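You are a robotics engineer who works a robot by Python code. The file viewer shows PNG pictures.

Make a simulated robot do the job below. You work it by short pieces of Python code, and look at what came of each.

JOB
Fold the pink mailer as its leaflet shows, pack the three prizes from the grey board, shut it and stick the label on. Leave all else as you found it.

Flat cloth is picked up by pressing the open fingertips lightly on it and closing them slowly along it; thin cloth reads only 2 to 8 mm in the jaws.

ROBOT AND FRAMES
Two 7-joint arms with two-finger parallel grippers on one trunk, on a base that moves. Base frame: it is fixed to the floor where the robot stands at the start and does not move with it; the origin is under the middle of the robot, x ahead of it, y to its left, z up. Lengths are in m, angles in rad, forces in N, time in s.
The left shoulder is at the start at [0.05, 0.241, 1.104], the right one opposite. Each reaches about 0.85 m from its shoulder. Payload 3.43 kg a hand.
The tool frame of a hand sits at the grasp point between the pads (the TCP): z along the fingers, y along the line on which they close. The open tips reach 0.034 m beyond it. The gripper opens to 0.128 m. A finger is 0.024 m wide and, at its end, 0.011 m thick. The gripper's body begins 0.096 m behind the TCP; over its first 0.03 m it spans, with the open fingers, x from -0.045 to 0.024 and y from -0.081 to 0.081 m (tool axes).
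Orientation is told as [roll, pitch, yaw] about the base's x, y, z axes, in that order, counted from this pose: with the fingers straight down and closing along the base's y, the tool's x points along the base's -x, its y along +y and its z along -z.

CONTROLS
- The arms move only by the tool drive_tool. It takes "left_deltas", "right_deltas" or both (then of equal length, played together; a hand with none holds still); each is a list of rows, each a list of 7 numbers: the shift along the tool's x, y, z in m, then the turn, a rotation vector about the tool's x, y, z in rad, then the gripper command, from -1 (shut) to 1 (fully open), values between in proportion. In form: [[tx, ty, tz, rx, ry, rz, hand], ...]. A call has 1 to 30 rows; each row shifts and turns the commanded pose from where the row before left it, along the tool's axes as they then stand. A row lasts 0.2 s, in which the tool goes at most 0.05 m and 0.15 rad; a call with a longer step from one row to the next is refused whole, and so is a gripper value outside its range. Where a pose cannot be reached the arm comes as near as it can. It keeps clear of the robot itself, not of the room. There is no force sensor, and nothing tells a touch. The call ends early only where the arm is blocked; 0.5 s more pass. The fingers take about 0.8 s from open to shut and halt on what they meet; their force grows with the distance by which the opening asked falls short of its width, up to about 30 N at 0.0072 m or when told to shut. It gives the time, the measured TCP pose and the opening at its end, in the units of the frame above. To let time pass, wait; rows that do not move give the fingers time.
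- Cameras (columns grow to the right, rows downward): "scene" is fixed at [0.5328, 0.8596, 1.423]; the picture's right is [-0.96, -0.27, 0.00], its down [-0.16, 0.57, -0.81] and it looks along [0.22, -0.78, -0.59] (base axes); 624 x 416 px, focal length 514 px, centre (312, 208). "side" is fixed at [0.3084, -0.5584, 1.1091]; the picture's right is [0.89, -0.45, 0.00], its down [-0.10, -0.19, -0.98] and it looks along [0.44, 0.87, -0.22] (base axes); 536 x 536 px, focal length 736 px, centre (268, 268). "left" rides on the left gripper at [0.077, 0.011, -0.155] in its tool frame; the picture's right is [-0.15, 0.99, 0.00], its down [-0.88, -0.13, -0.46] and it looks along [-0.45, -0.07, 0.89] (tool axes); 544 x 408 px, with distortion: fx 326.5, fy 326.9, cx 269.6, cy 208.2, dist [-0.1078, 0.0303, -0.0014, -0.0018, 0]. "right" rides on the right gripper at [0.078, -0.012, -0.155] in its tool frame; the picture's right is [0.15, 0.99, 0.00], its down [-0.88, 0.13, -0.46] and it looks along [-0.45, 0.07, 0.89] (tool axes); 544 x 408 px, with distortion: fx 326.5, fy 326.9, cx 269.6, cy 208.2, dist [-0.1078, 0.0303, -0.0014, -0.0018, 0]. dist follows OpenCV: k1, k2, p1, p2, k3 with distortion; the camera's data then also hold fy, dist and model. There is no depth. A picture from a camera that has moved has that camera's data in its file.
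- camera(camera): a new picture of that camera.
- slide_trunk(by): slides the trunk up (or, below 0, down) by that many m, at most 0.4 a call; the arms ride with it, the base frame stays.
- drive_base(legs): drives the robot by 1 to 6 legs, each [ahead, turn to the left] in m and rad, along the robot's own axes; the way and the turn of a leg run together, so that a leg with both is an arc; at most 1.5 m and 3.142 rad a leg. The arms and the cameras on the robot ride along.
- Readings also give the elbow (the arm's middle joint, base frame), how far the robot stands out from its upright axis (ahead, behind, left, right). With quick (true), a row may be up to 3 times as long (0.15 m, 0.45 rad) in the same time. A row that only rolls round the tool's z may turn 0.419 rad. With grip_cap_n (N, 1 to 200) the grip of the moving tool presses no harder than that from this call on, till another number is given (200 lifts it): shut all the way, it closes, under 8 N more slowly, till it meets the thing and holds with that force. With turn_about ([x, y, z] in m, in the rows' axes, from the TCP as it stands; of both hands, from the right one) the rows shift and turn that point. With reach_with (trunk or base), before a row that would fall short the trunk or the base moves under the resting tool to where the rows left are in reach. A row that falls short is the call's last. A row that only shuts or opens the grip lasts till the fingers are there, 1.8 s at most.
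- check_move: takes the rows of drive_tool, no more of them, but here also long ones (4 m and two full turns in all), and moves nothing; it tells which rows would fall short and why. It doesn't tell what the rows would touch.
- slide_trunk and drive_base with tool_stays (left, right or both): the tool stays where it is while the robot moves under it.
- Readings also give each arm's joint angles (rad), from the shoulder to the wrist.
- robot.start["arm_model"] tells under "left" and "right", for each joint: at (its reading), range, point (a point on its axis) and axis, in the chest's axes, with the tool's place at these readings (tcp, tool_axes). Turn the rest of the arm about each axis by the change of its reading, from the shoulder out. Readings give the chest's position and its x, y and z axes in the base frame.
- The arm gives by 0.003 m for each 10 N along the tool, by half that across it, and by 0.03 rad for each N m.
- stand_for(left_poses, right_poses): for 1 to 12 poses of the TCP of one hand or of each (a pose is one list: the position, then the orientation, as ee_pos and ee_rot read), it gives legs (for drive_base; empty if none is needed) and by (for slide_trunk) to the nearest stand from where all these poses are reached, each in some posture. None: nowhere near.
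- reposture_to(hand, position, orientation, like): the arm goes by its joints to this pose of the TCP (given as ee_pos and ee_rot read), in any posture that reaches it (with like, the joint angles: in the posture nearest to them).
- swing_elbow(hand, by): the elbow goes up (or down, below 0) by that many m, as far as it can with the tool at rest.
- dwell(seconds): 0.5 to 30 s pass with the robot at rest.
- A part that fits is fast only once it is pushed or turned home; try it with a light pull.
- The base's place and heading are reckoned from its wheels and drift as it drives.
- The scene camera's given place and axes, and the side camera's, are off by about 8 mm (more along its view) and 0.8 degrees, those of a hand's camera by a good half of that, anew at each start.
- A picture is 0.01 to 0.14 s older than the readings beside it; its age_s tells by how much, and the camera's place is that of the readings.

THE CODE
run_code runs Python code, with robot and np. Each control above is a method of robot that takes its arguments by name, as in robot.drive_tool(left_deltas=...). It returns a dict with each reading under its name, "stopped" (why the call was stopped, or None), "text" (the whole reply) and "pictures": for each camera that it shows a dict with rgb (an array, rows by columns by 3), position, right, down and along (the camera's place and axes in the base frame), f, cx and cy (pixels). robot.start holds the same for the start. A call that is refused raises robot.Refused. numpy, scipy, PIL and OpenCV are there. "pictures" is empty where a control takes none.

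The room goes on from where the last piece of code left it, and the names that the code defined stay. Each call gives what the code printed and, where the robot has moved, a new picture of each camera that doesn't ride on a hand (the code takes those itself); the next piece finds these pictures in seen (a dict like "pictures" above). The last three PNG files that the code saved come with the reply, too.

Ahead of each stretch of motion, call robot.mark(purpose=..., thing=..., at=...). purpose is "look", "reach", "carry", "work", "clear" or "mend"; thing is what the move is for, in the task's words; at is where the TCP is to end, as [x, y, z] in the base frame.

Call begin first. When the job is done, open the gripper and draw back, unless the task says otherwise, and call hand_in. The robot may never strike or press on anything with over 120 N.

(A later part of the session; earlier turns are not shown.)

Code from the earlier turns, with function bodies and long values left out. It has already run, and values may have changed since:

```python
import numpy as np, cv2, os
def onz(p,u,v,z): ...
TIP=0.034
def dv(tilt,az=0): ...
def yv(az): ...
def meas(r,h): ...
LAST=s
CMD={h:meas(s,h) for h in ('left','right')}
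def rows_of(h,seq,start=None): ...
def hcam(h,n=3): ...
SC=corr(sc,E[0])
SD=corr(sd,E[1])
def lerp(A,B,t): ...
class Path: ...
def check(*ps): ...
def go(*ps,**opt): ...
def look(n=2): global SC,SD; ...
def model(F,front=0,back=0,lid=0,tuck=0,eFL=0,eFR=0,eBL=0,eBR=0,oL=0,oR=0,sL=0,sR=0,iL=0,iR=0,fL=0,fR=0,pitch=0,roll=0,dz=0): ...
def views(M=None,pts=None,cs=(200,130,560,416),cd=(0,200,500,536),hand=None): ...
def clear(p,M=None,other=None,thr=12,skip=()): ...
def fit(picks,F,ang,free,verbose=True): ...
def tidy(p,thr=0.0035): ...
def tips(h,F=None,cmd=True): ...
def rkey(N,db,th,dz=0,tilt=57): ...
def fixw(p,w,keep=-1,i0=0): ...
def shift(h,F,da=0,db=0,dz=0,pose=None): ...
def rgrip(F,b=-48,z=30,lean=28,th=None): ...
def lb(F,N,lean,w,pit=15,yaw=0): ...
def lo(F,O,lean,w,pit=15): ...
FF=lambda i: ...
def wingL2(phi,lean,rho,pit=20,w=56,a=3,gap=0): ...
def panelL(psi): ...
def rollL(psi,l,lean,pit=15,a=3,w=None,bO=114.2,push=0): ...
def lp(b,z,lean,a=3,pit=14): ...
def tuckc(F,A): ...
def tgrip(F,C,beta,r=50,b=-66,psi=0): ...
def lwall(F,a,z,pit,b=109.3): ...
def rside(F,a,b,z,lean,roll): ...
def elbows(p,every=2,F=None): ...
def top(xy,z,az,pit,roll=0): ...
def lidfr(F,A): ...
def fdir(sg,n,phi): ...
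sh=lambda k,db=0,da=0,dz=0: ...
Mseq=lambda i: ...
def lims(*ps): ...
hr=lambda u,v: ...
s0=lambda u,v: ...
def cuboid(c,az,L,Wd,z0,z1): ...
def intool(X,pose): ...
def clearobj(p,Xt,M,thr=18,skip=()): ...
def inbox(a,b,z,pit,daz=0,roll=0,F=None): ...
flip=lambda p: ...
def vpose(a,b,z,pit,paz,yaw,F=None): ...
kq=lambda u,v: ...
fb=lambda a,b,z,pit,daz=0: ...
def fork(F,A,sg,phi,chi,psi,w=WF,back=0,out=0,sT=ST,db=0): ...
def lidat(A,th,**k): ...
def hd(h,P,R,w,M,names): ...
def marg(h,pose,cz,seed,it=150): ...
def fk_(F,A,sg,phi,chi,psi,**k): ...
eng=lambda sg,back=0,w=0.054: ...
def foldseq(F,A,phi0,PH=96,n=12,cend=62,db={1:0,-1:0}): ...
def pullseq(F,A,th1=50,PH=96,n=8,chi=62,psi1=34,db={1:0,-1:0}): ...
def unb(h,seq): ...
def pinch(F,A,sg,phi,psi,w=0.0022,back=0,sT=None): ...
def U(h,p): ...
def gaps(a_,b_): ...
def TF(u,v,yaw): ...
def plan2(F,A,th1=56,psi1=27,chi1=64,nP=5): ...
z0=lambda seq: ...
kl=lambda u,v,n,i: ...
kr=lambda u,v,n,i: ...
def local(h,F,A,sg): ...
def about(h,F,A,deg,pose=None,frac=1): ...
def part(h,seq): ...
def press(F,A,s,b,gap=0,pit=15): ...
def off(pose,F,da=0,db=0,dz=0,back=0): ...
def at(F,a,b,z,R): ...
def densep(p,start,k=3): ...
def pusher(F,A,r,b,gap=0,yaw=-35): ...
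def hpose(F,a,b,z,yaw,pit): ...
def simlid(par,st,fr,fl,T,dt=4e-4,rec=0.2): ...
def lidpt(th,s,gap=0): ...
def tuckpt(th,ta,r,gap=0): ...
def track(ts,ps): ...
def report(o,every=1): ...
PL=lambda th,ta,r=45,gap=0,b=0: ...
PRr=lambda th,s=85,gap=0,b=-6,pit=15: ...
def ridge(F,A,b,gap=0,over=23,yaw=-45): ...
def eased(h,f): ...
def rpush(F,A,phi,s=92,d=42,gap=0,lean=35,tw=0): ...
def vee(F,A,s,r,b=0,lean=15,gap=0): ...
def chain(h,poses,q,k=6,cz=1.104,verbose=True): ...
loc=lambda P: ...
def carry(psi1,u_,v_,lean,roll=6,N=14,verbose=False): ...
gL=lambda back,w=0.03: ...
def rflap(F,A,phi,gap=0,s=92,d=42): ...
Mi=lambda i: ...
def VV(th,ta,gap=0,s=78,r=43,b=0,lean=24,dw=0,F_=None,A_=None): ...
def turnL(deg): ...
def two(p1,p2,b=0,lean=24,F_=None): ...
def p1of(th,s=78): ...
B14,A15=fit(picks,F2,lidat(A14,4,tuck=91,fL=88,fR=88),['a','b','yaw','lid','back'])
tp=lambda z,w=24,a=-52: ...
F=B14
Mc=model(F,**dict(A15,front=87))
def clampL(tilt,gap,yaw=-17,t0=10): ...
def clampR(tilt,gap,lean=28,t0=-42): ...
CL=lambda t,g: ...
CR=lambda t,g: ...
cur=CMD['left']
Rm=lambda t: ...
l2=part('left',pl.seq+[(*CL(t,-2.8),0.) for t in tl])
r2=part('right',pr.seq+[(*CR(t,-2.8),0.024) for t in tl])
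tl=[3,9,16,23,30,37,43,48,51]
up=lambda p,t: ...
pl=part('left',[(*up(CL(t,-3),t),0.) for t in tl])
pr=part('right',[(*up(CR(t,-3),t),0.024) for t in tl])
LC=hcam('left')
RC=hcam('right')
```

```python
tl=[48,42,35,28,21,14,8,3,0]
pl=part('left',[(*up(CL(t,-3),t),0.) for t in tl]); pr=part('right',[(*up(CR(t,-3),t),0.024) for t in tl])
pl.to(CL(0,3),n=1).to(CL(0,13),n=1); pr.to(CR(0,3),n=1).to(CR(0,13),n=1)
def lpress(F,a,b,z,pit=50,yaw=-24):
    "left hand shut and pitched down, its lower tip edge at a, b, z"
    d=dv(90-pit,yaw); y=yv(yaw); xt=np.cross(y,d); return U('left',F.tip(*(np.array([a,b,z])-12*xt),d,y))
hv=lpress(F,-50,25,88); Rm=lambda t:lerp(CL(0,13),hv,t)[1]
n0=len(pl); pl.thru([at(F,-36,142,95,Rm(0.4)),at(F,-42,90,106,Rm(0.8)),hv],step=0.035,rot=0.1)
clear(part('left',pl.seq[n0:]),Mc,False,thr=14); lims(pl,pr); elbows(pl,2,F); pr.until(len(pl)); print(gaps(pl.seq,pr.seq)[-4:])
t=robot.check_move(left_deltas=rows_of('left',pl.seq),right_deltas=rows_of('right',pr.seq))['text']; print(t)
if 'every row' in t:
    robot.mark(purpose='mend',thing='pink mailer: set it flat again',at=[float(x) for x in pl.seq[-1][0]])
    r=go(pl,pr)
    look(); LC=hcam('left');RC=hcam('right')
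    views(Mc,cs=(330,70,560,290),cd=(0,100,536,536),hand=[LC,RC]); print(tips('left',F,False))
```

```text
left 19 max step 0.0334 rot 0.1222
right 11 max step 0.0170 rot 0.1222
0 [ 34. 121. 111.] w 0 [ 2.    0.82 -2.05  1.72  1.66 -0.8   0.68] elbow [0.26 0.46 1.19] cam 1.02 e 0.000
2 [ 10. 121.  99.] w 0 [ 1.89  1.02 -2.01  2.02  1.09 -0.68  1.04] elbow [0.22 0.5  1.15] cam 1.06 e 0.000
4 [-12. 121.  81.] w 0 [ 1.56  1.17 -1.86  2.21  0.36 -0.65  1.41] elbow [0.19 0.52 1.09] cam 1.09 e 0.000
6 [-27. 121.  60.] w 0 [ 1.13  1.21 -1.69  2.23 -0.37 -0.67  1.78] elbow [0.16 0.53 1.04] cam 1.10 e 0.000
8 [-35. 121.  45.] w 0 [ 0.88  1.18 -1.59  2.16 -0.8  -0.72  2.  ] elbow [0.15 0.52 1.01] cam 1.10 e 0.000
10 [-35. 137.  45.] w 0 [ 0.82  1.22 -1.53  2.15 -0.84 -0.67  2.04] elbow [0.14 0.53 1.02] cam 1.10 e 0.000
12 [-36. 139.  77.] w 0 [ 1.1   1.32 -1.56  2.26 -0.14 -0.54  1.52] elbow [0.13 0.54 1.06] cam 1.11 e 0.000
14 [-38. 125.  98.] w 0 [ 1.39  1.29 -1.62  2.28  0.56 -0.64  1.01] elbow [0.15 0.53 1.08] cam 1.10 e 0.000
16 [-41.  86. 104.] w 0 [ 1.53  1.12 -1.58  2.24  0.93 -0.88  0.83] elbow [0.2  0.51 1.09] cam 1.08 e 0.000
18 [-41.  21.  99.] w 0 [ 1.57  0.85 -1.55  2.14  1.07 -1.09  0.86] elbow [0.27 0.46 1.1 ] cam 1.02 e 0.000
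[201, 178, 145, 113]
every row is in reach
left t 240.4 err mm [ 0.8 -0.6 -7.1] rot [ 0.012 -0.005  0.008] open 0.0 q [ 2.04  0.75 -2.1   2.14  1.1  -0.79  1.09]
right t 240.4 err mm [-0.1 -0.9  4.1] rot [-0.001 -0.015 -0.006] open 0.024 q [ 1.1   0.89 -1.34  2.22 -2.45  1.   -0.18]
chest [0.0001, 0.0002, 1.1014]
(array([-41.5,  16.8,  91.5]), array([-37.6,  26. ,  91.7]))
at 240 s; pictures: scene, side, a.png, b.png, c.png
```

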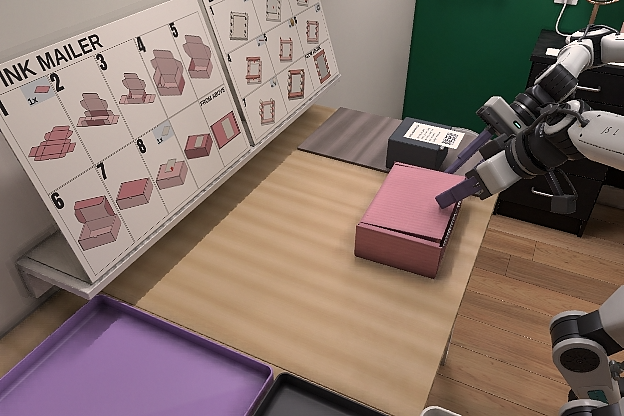

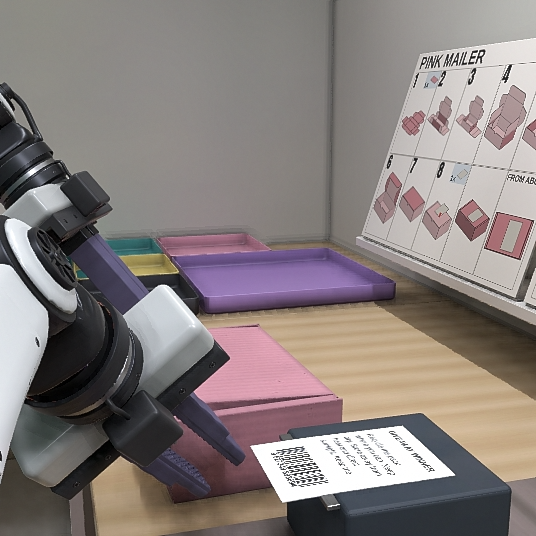

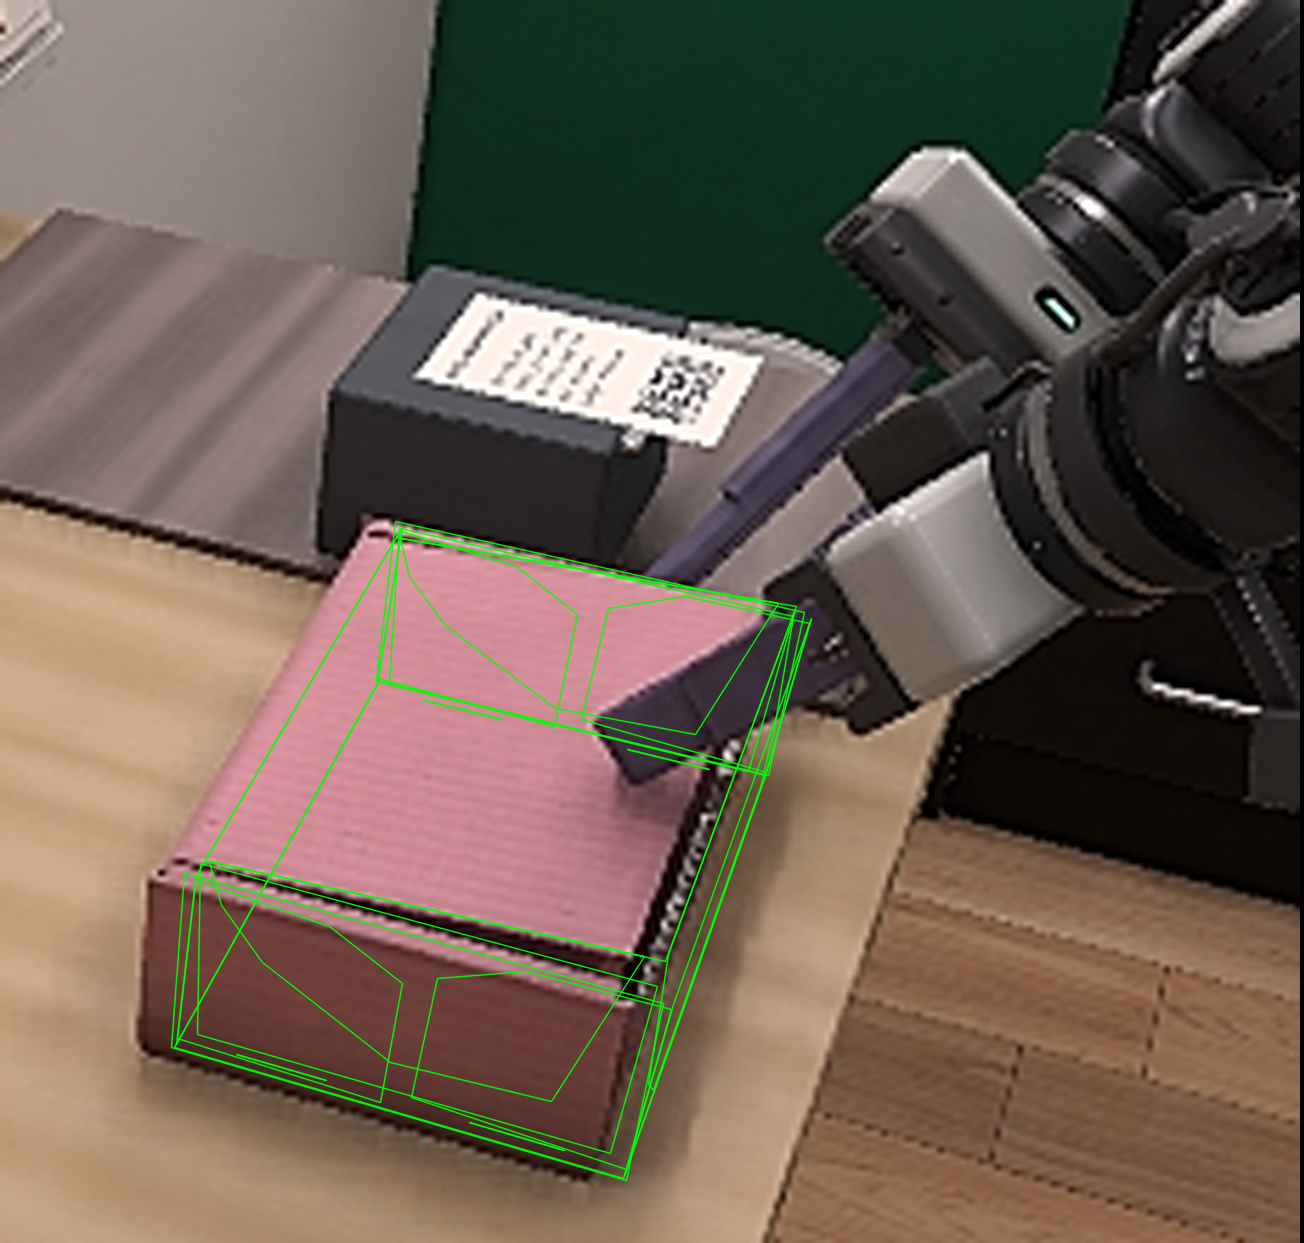

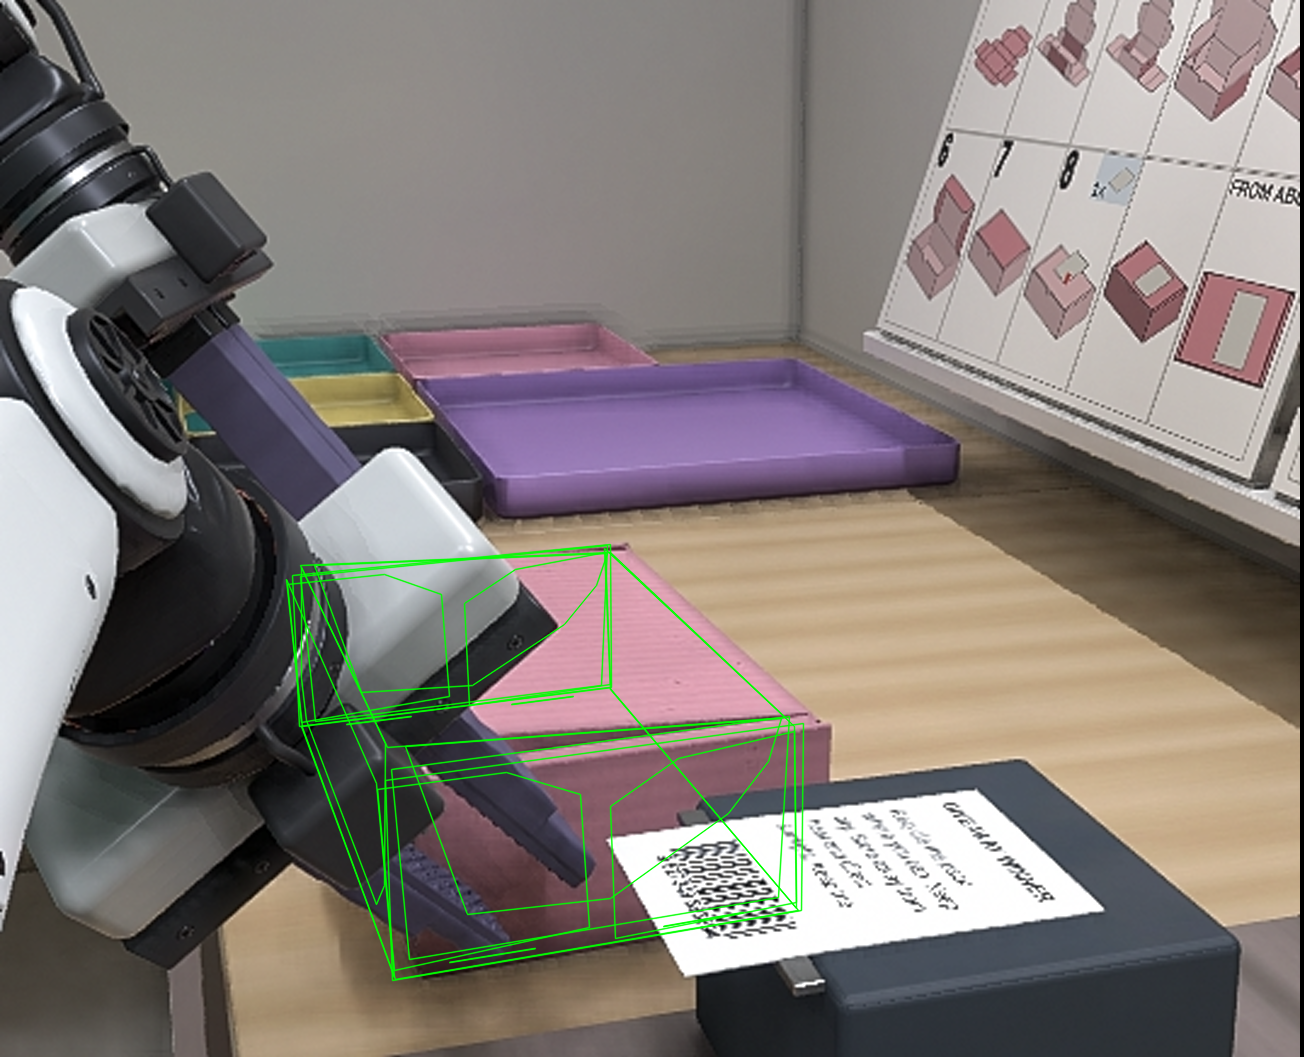

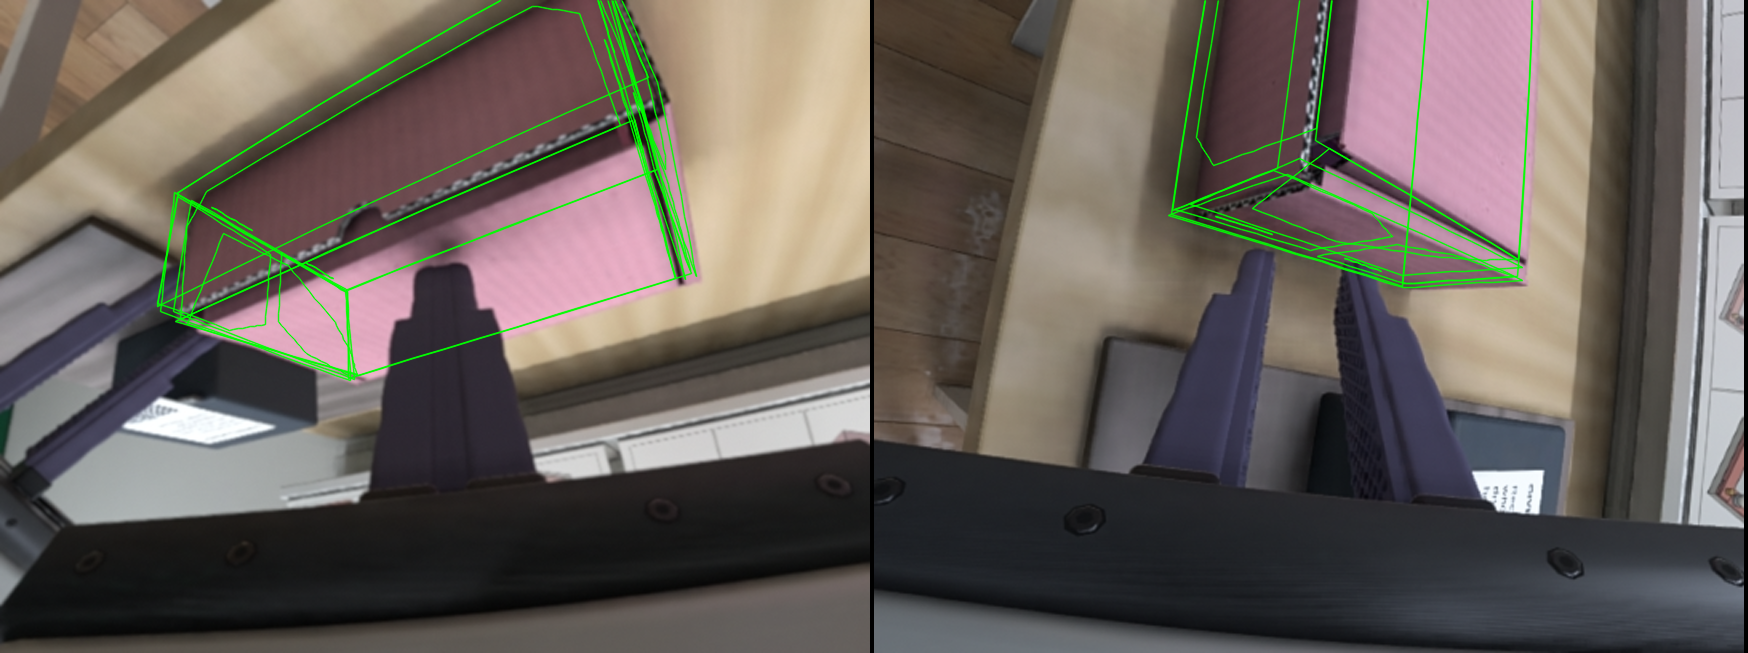

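```python
import inspect
look(); hcam('left'); hcam('right')
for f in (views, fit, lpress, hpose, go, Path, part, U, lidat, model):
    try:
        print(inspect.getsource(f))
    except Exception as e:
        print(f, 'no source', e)
print(F.p(0,0,0), A15)
views(Mc, hand=[LC,RC])
```

```text
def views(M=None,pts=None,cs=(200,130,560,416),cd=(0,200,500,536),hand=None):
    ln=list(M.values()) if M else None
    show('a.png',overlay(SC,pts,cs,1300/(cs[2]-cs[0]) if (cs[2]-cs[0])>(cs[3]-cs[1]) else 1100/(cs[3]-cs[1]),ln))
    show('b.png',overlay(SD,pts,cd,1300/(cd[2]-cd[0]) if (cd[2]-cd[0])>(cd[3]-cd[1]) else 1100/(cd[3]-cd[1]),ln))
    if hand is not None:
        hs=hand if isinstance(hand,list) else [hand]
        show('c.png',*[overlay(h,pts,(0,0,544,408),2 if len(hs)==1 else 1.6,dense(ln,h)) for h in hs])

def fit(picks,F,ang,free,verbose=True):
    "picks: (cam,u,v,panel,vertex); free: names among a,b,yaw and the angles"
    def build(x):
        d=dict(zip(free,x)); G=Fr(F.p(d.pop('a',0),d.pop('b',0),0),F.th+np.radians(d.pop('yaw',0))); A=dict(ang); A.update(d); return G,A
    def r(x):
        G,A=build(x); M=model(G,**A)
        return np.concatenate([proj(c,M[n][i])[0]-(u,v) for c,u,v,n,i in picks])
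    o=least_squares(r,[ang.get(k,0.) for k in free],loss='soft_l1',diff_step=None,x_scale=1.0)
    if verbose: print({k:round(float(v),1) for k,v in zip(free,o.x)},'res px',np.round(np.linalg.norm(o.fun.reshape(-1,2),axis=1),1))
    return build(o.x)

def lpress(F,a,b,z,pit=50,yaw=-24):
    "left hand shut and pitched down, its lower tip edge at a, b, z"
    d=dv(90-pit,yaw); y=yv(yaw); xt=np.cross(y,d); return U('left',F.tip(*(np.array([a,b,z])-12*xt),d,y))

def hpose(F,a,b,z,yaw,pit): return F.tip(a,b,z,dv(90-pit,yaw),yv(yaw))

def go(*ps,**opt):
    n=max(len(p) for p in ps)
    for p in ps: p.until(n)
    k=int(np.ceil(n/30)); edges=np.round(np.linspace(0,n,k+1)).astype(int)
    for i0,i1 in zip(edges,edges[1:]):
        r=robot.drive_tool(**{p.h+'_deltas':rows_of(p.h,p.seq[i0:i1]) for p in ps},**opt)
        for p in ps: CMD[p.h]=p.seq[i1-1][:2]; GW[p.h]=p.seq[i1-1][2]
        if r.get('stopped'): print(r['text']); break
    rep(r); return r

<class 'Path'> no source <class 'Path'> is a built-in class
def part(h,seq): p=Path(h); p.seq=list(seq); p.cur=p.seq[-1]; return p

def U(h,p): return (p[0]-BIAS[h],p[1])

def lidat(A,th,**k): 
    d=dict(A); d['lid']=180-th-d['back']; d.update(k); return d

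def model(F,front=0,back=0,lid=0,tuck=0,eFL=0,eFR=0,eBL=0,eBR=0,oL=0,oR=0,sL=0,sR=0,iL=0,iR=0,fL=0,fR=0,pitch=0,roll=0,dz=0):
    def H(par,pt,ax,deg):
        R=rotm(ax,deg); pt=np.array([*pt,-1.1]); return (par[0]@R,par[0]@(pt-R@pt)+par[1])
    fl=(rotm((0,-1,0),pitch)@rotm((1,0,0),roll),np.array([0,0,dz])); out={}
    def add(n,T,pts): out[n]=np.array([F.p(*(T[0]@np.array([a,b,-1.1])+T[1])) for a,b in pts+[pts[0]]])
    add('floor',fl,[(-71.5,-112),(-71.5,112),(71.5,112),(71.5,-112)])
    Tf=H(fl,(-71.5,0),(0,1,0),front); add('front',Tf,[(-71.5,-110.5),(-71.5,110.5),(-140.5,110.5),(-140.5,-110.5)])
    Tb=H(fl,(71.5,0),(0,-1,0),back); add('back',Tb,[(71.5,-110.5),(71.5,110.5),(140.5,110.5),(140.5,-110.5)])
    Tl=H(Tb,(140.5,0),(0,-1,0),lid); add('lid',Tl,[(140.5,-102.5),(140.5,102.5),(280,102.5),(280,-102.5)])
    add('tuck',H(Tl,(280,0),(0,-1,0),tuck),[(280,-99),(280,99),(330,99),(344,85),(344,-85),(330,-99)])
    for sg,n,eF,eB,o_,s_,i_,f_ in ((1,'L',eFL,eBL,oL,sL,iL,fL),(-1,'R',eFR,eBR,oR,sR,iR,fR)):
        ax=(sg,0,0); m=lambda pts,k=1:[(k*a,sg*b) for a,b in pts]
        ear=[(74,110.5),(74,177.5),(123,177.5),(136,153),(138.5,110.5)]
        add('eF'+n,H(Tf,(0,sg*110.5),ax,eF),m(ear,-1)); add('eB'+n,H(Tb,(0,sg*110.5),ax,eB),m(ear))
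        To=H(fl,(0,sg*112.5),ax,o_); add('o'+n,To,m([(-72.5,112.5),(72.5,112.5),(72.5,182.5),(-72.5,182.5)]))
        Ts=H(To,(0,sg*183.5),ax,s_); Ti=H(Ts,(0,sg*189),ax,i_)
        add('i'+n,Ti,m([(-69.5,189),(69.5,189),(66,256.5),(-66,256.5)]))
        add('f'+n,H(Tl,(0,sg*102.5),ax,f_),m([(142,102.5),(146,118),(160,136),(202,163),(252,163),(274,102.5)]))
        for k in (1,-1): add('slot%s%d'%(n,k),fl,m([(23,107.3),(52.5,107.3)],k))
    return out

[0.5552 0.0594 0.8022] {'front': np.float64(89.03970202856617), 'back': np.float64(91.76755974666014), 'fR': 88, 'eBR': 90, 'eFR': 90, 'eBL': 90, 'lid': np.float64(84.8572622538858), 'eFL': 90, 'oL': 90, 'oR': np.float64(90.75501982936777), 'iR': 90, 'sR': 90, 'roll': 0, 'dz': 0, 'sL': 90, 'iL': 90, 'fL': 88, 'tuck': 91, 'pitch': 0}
at 240 s; pictures: a.png, b.png, c.png
```

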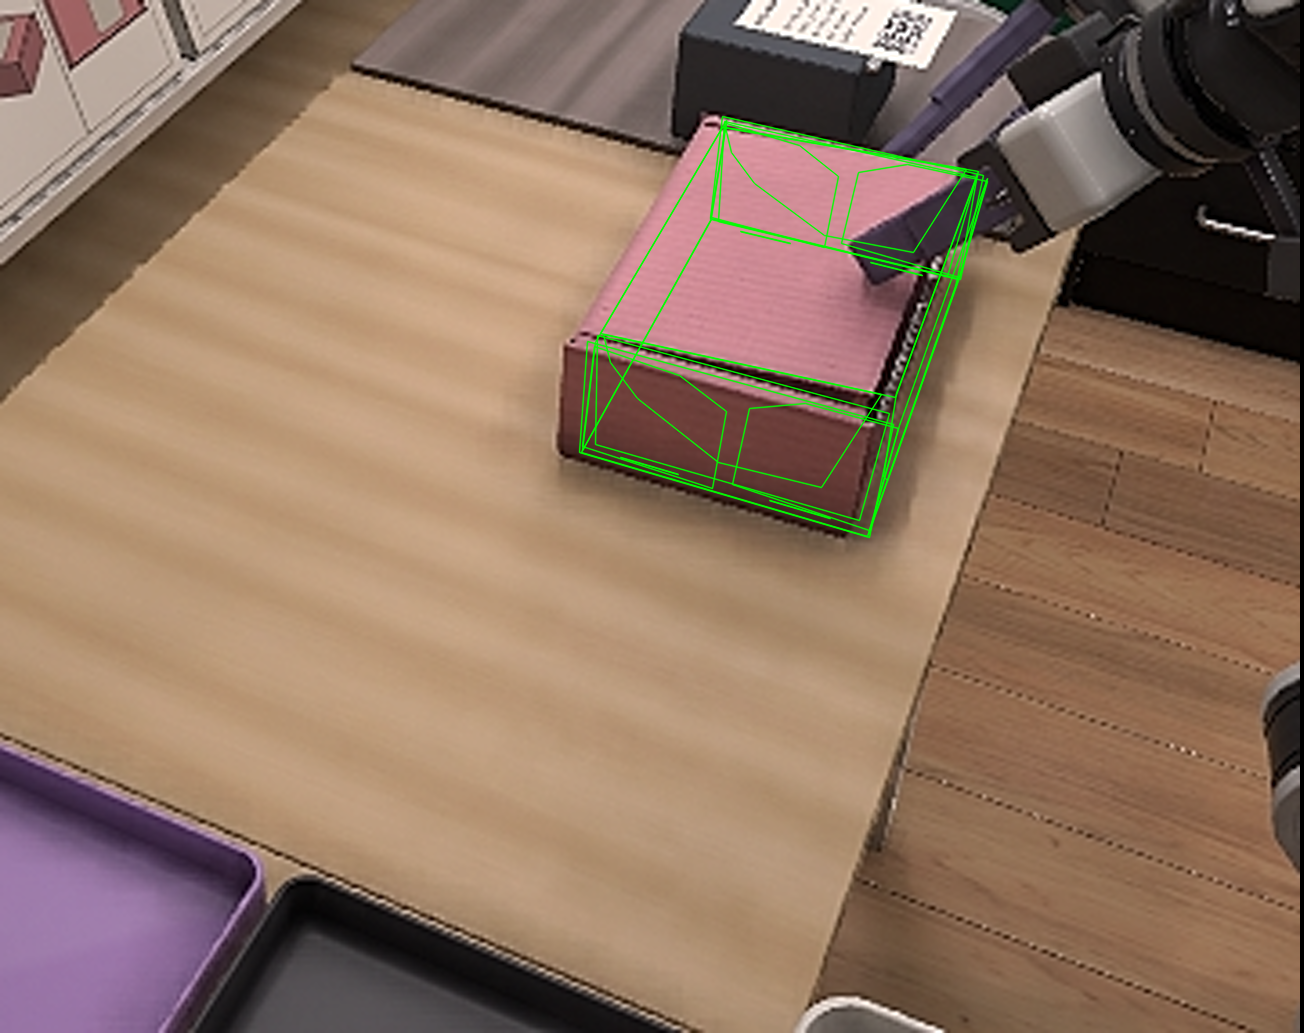

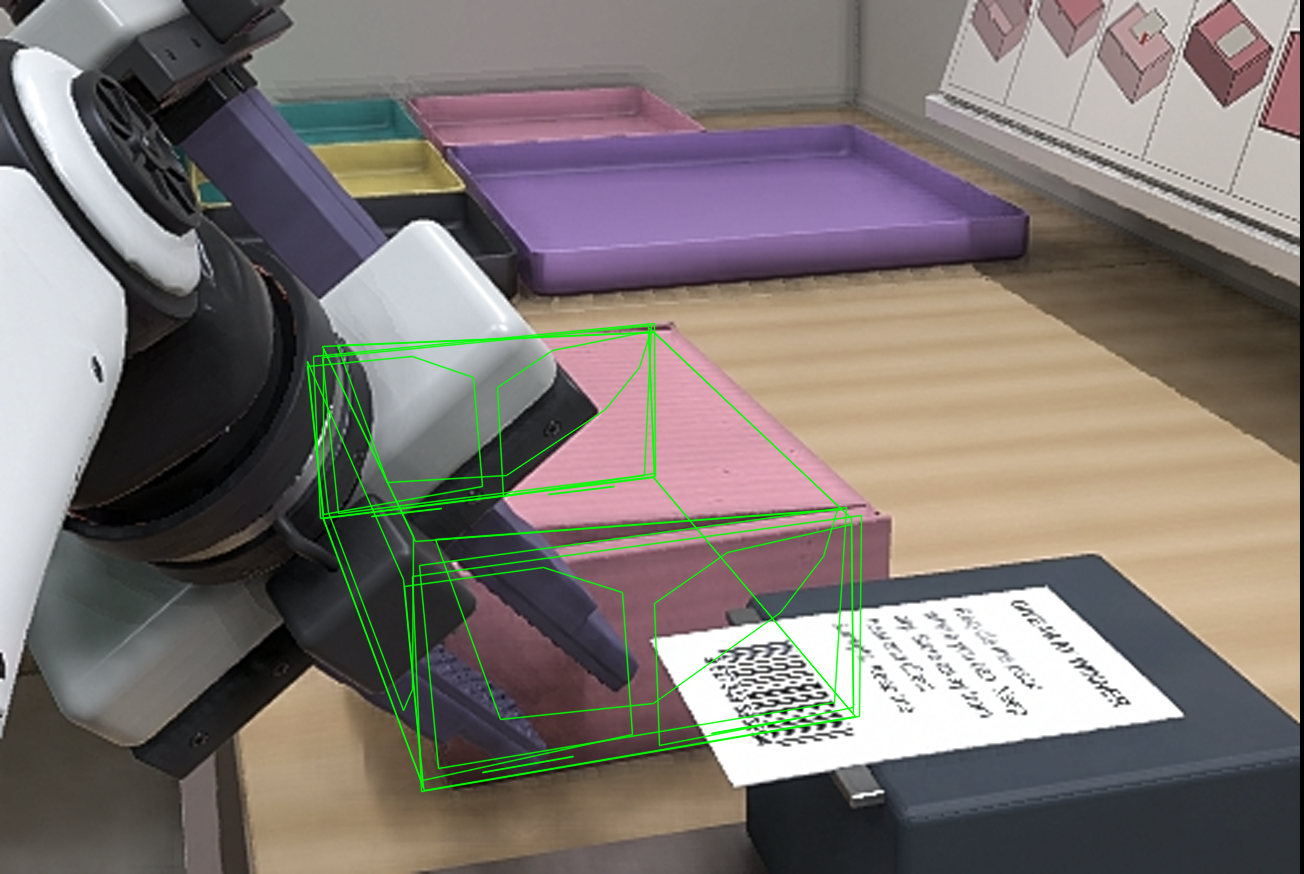

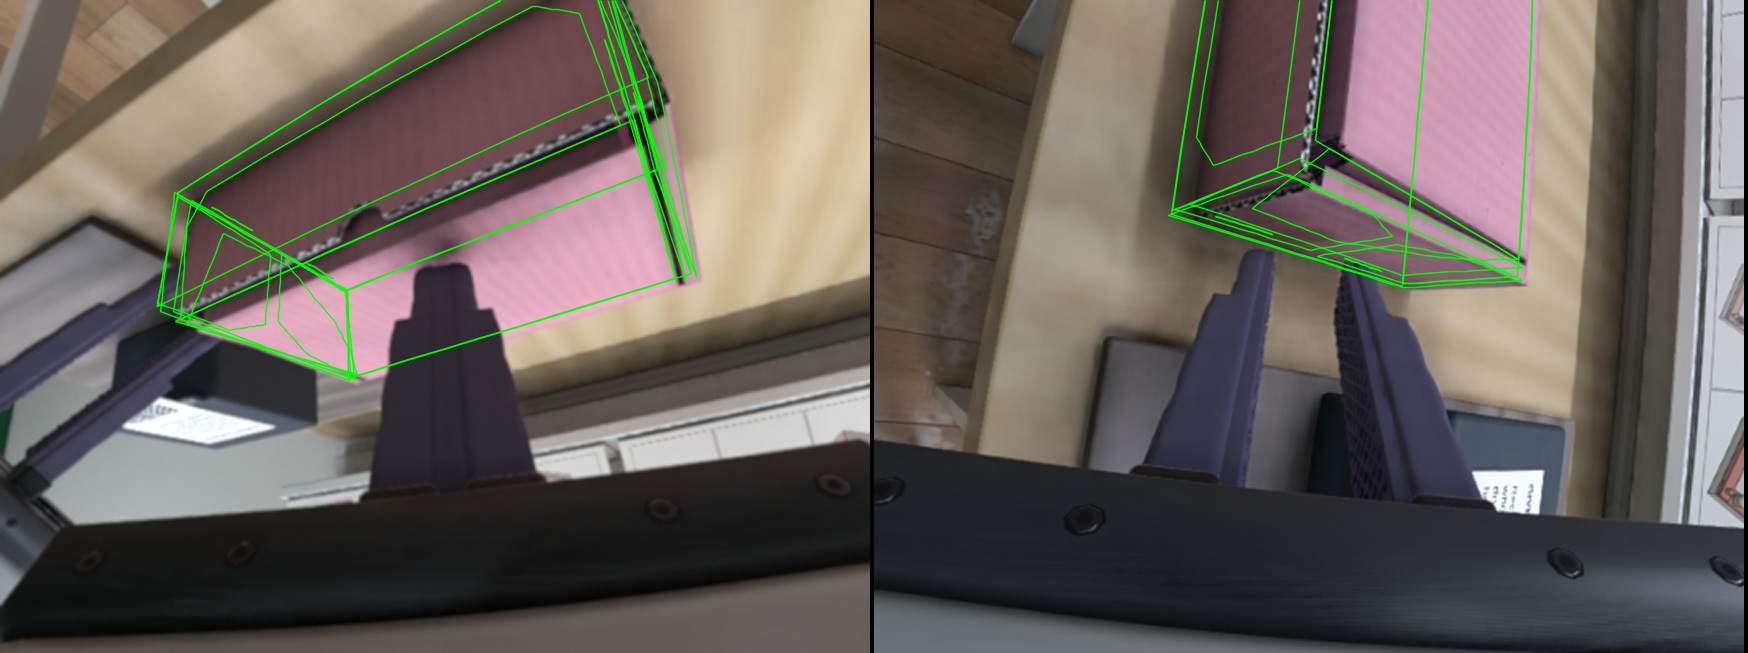

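```python
ks2=lambda x,y,n,i:(SC,200+x/3.6111,130+y/3.6111,n,i)
kd2=lambda x,y,n,i:(SD,x/2.6,200+y/2.6,n,i)
kl2=lambda x,y,n,i:(LC,x/1.6,y/1.6,n,i)
kr2=lambda x,y,n,i:(RC,(x-874)/1.6,y/1.6,n,i)
picks=[ks2(561,454,'oL',1),ks2(846,536,'oL',0),ks2(872,425,'oL',3),ks2(563,343,'oL',2),ks2(872,392,'lid',2),kd2(890,517,'oR',2),kr2(1345,147,'lid',3),kr2(1526,283,'oR',2),kl2(700,278,'oL',2)]
B16,A16=fit(picks,B14,A15,['a','b','yaw','lid'])
print(B16.p(0,0,0),np.degrees(B16.th),180-A16['lid']-A16['back'])
M16=model(B16,**A16)
views({k:M16[k] for k in ('lid','oL','oR','front')},cs=(330,140,490,300),cd=(100,300,400,520),hand=[LC,RC])
print(tips('left',B16,False),tips('right',B16,False))
```

```text
{'a': 9.7, 'b': 1.5, 'yaw': 0.0, 'lid': 84.1} res px [1.6 1.  1.3 1.8 0.5 3.  0.1 3.5 2.4]
[0.5651 0.0596 0.8022] -7.811073818478971 4.112050140795546
(array([-51.3,  15.4,  91.5]), array([-47.3,  24.5,  91.7])) (array([ -57.7, -137.6,   28.5]), array([ -30.8, -137.8,   49.3]))
at 240 s; pictures: a.png, b.png, c.png
```

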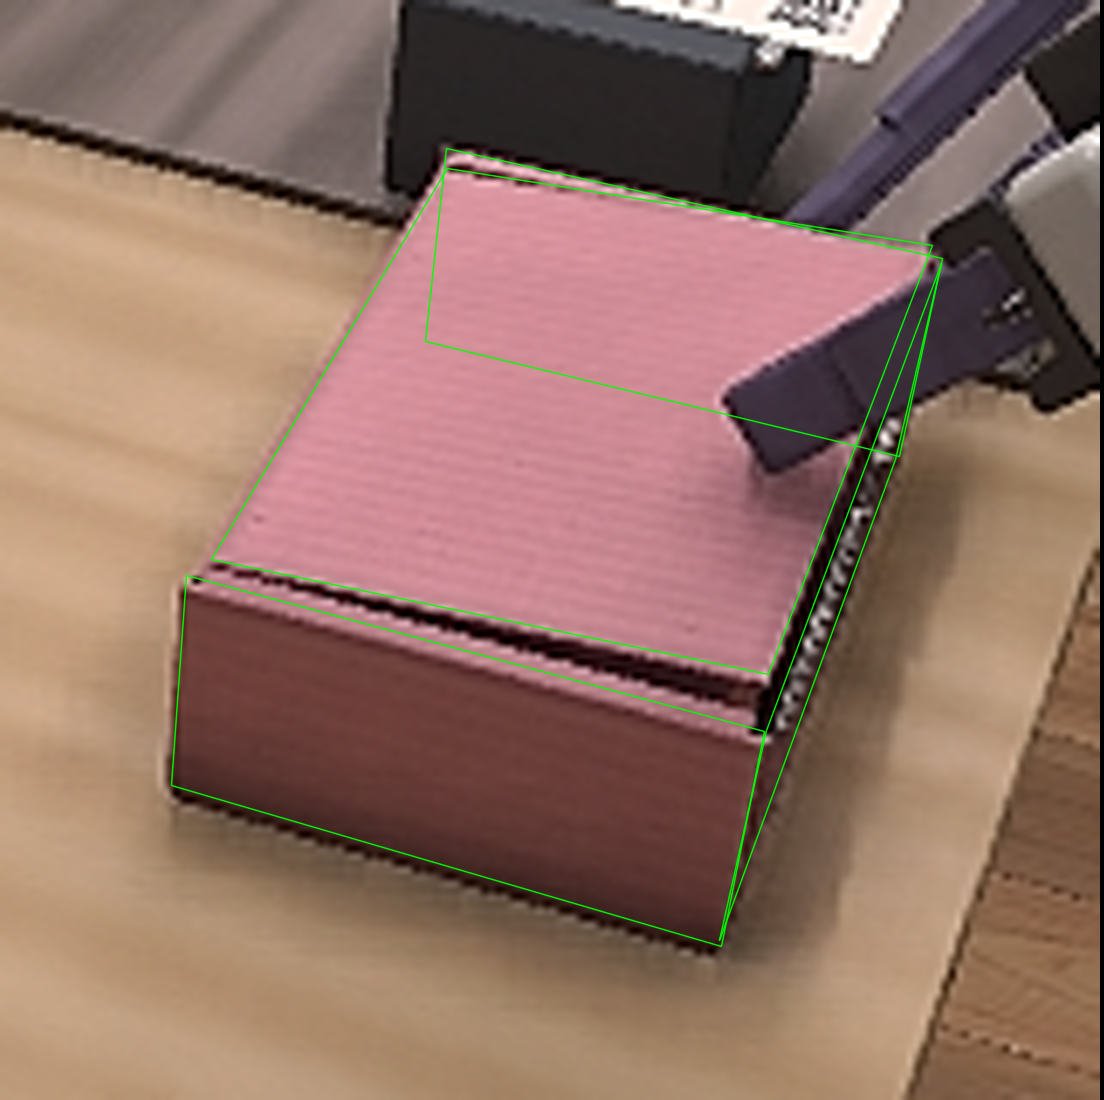

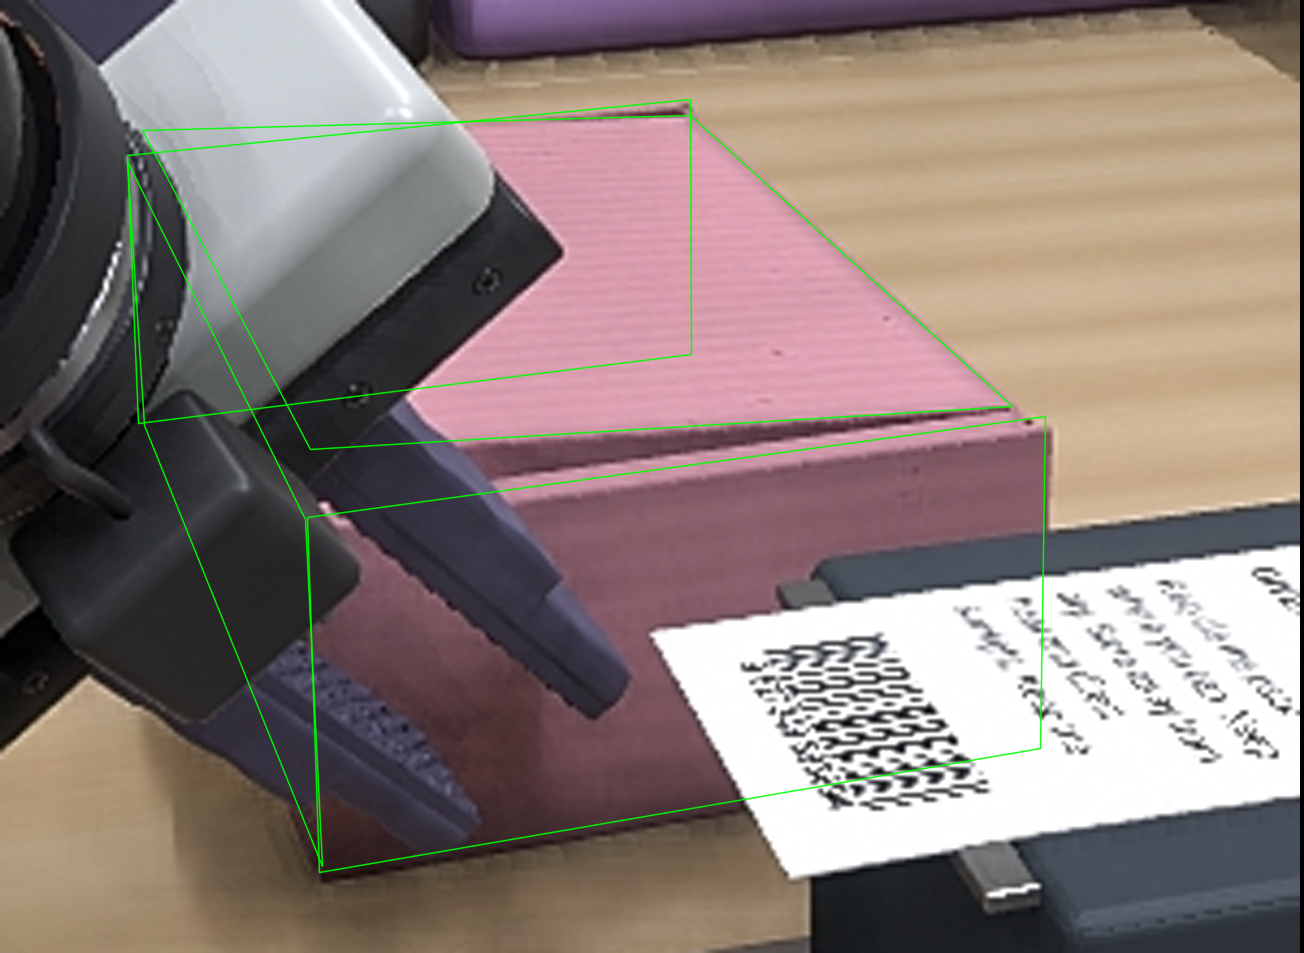

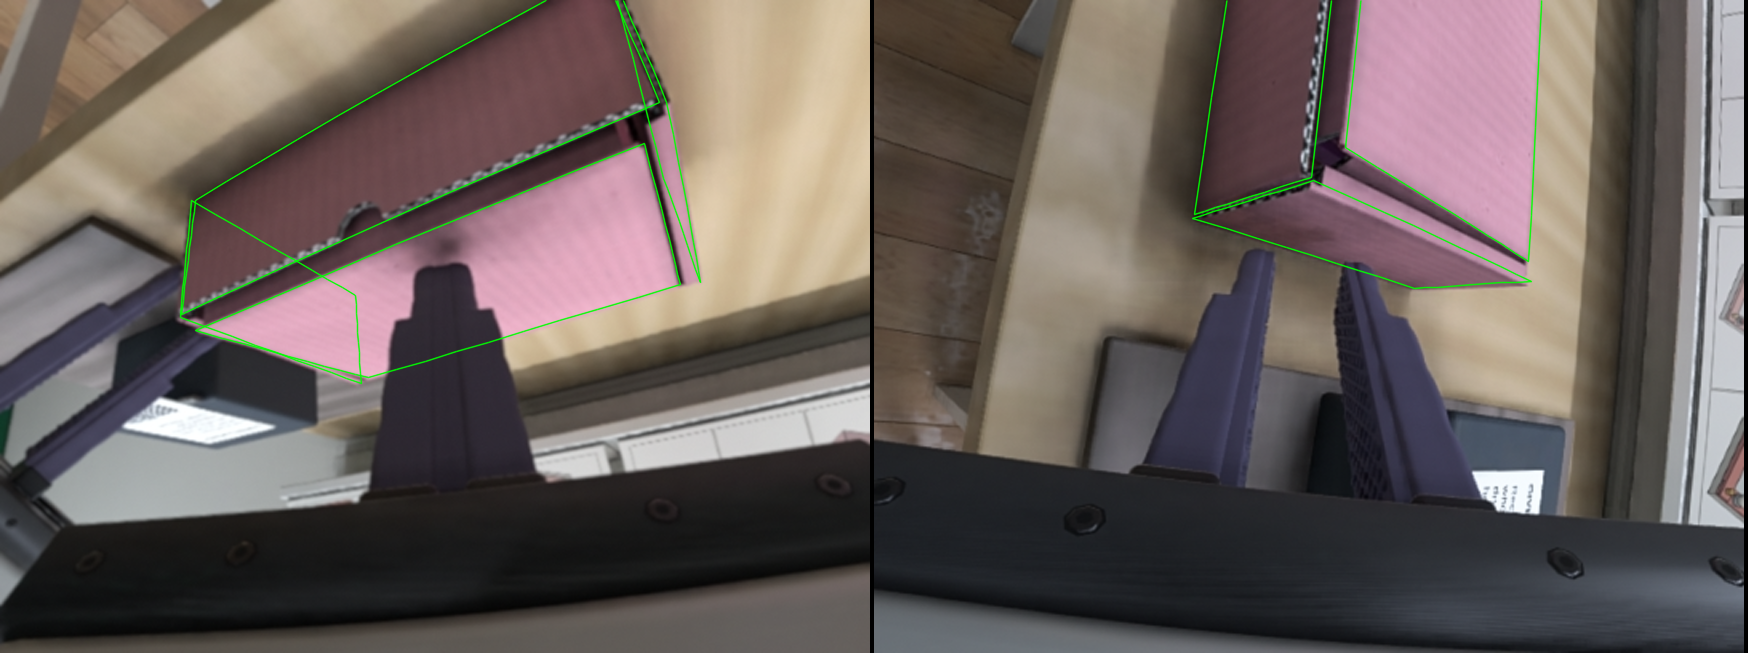

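```python
from PIL import Image
def zoom(c,box,s,g=1.0):
    im=c['rgb'][box[1]:box[3],box[0]:box[2]].astype(float)/255
    im=(np.clip(im,0,1)**g*255).astype(np.uint8)
    return Image.fromarray(im).resize((int((box[2]-box[0])*s),int((box[3]-box[1])*s)),Image.BICUBIC)
zoom(RC,(250,50,330,130),12,0.55).save('a.png')
zoom(LC,(360,40,440,120),12,0.55).save('b.png')
```

```text
at 240 s; pictures: a.png, b.png
```

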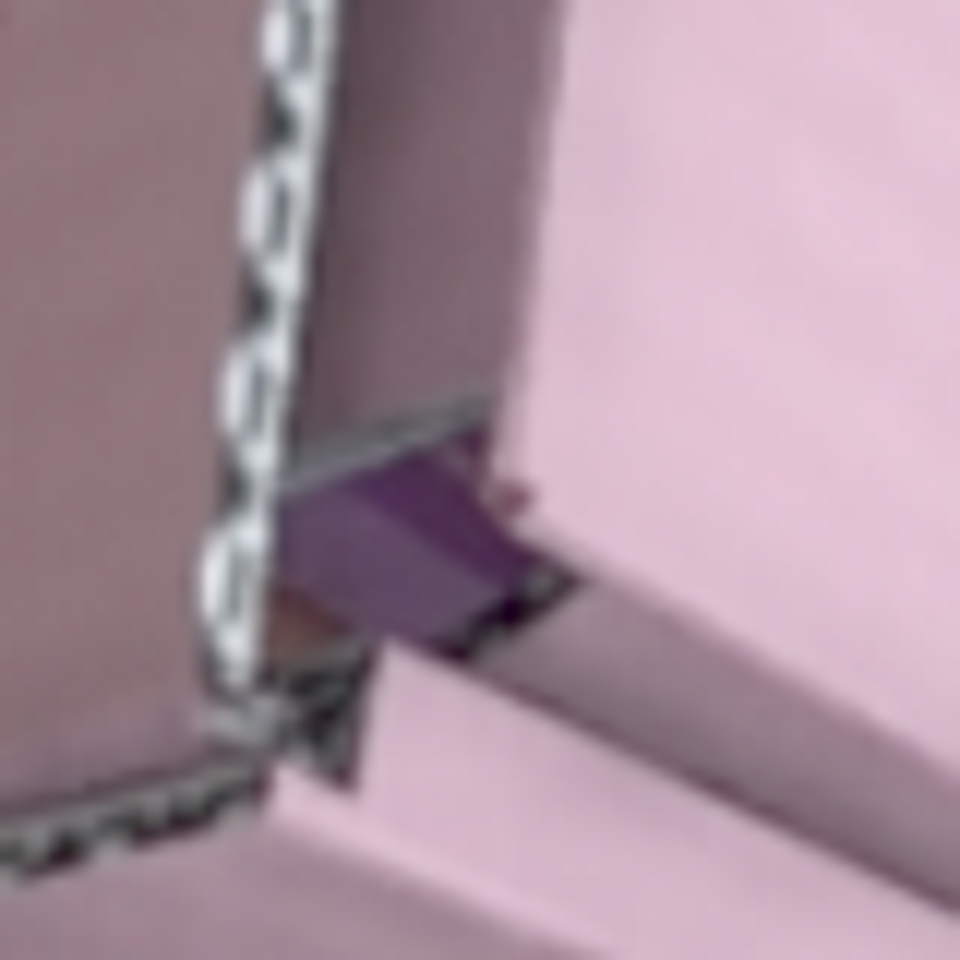

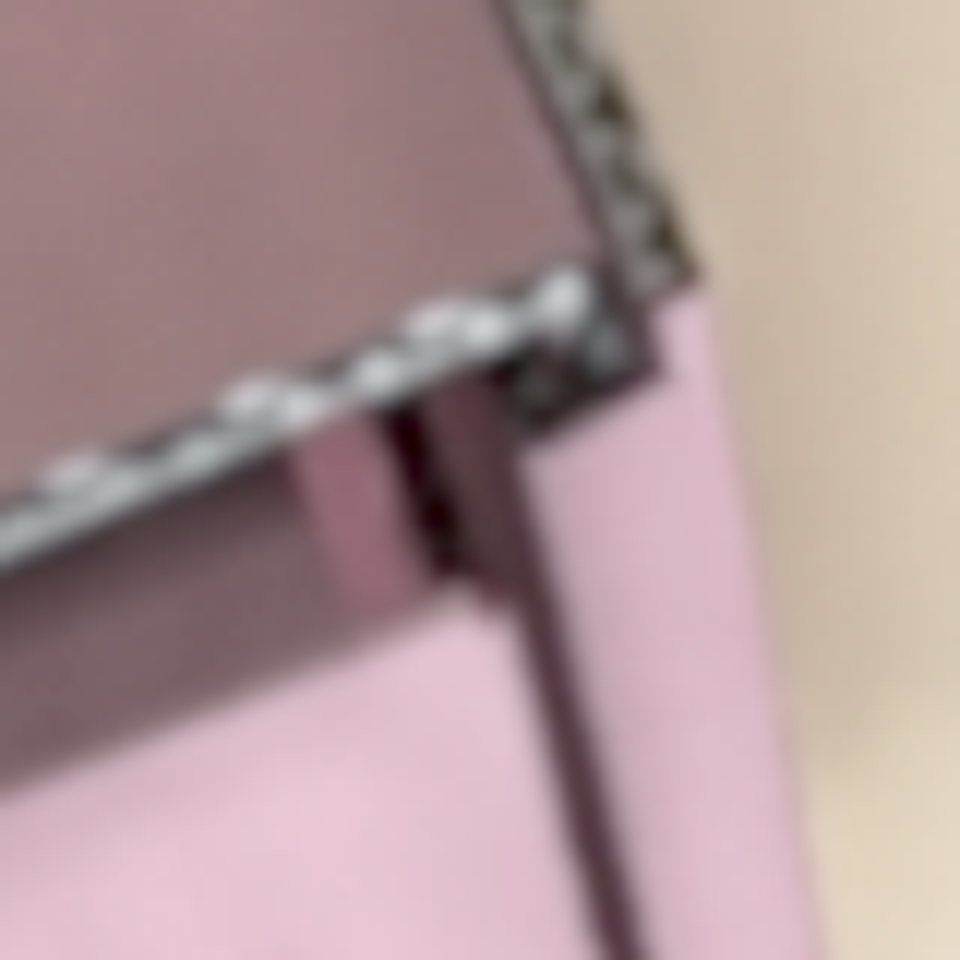

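```python
for nm,(x,y),z in (('low',(280,585),0),('low',(380,640),0),('top',(330,475),12),('top',(500,600),12),('top far',(430,450),12),('top far',(540,570),12)):
    p=onz(RC,250+x/12-0.5,50+y/12-0.5,0.8022+z/1000)
    print(nm,np.round(B16.inv(p),1))
print(B16.inv(RC['position']))
```

```text
low [-16.7 -67.5   0. ]
low [ -7.9 -67.9   0. ]
top [-23.9 -66.1  12. ]
top [ -9.1 -68.4  12. ]
top far [-16.2 -61.5  12. ]
top far [ -6.  -65.3  12. ]
[-168.1011 -166.3673  180.6967]
at 240 s; pictures: none, as the robot has not moved
```

```python
F=B16
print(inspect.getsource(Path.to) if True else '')
p=Path('left')
t1=lpress(F,-50,20,80); t2=lpress(F,-51,20,65)
robot.mark(purpose='work',thing='lid of the pink mailer',at=[float(x) for x in t2[0]])
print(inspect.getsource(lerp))
```

```text
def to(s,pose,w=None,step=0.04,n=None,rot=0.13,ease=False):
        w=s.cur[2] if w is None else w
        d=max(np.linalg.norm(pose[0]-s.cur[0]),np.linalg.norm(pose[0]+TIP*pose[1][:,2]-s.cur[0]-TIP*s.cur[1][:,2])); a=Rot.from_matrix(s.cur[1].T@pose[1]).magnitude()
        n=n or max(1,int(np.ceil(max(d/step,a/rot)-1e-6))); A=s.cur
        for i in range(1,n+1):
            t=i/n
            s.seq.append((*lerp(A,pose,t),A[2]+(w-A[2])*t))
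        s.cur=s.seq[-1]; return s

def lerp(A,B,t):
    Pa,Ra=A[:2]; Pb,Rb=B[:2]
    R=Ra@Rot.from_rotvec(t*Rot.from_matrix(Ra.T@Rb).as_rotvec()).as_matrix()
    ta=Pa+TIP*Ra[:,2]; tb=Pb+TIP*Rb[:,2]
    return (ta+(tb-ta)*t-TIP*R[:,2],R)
at 240 s; pictures: none, as the robot has not moved
```

```python
p=Path('left').to(lpress(F,-51,21,83),n=1).to(lpress(F,-51,21,66),n=4).wait(2)
go(p)
def lowedge(h,F):
    P,R=meas(LAST,h)[:2]; return F.inv(P+TIP*R[:,2]+0.012*R[:,0]),F.inv(P+TIP*R[:,2]-0.012*R[:,0])
print(lowedge('left',F)); print('err',(meas(LAST,'left')[0]-CMD['left'][0])*1000)
look(); hcam('left'); hcam('right')
views({k:M16[k] for k in ('lid','oL','oR','front')},cs=(330,140,490,300),cd=(100,300,400,520),hand=[LC,RC])
```

```text
left t 241.8 err mm [ 0.5 -1.3 -3.9] rot [ 0.006 -0.008  0.005] open 0.0 q [ 1.97  0.73 -2.1   2.11  1.03 -0.77  1.12]
right t 241.8 err mm [-0.2 -1.3  3.7] rot [-0.001 -0.015 -0.006] open 0.024 q [ 1.1   0.89 -1.34  2.22 -2.45  1.   -0.18]
chest [-0.0, -0.0001, 1.1015]
(array([-49.1063,  20.2292,  65.1921]), array([-32.3862,  12.729 ,  80.69  ]))
err [ 0.4647 -1.2688 -3.859 ]
at 242 s; pictures: scene, side, a.png, b.png, c.png
```

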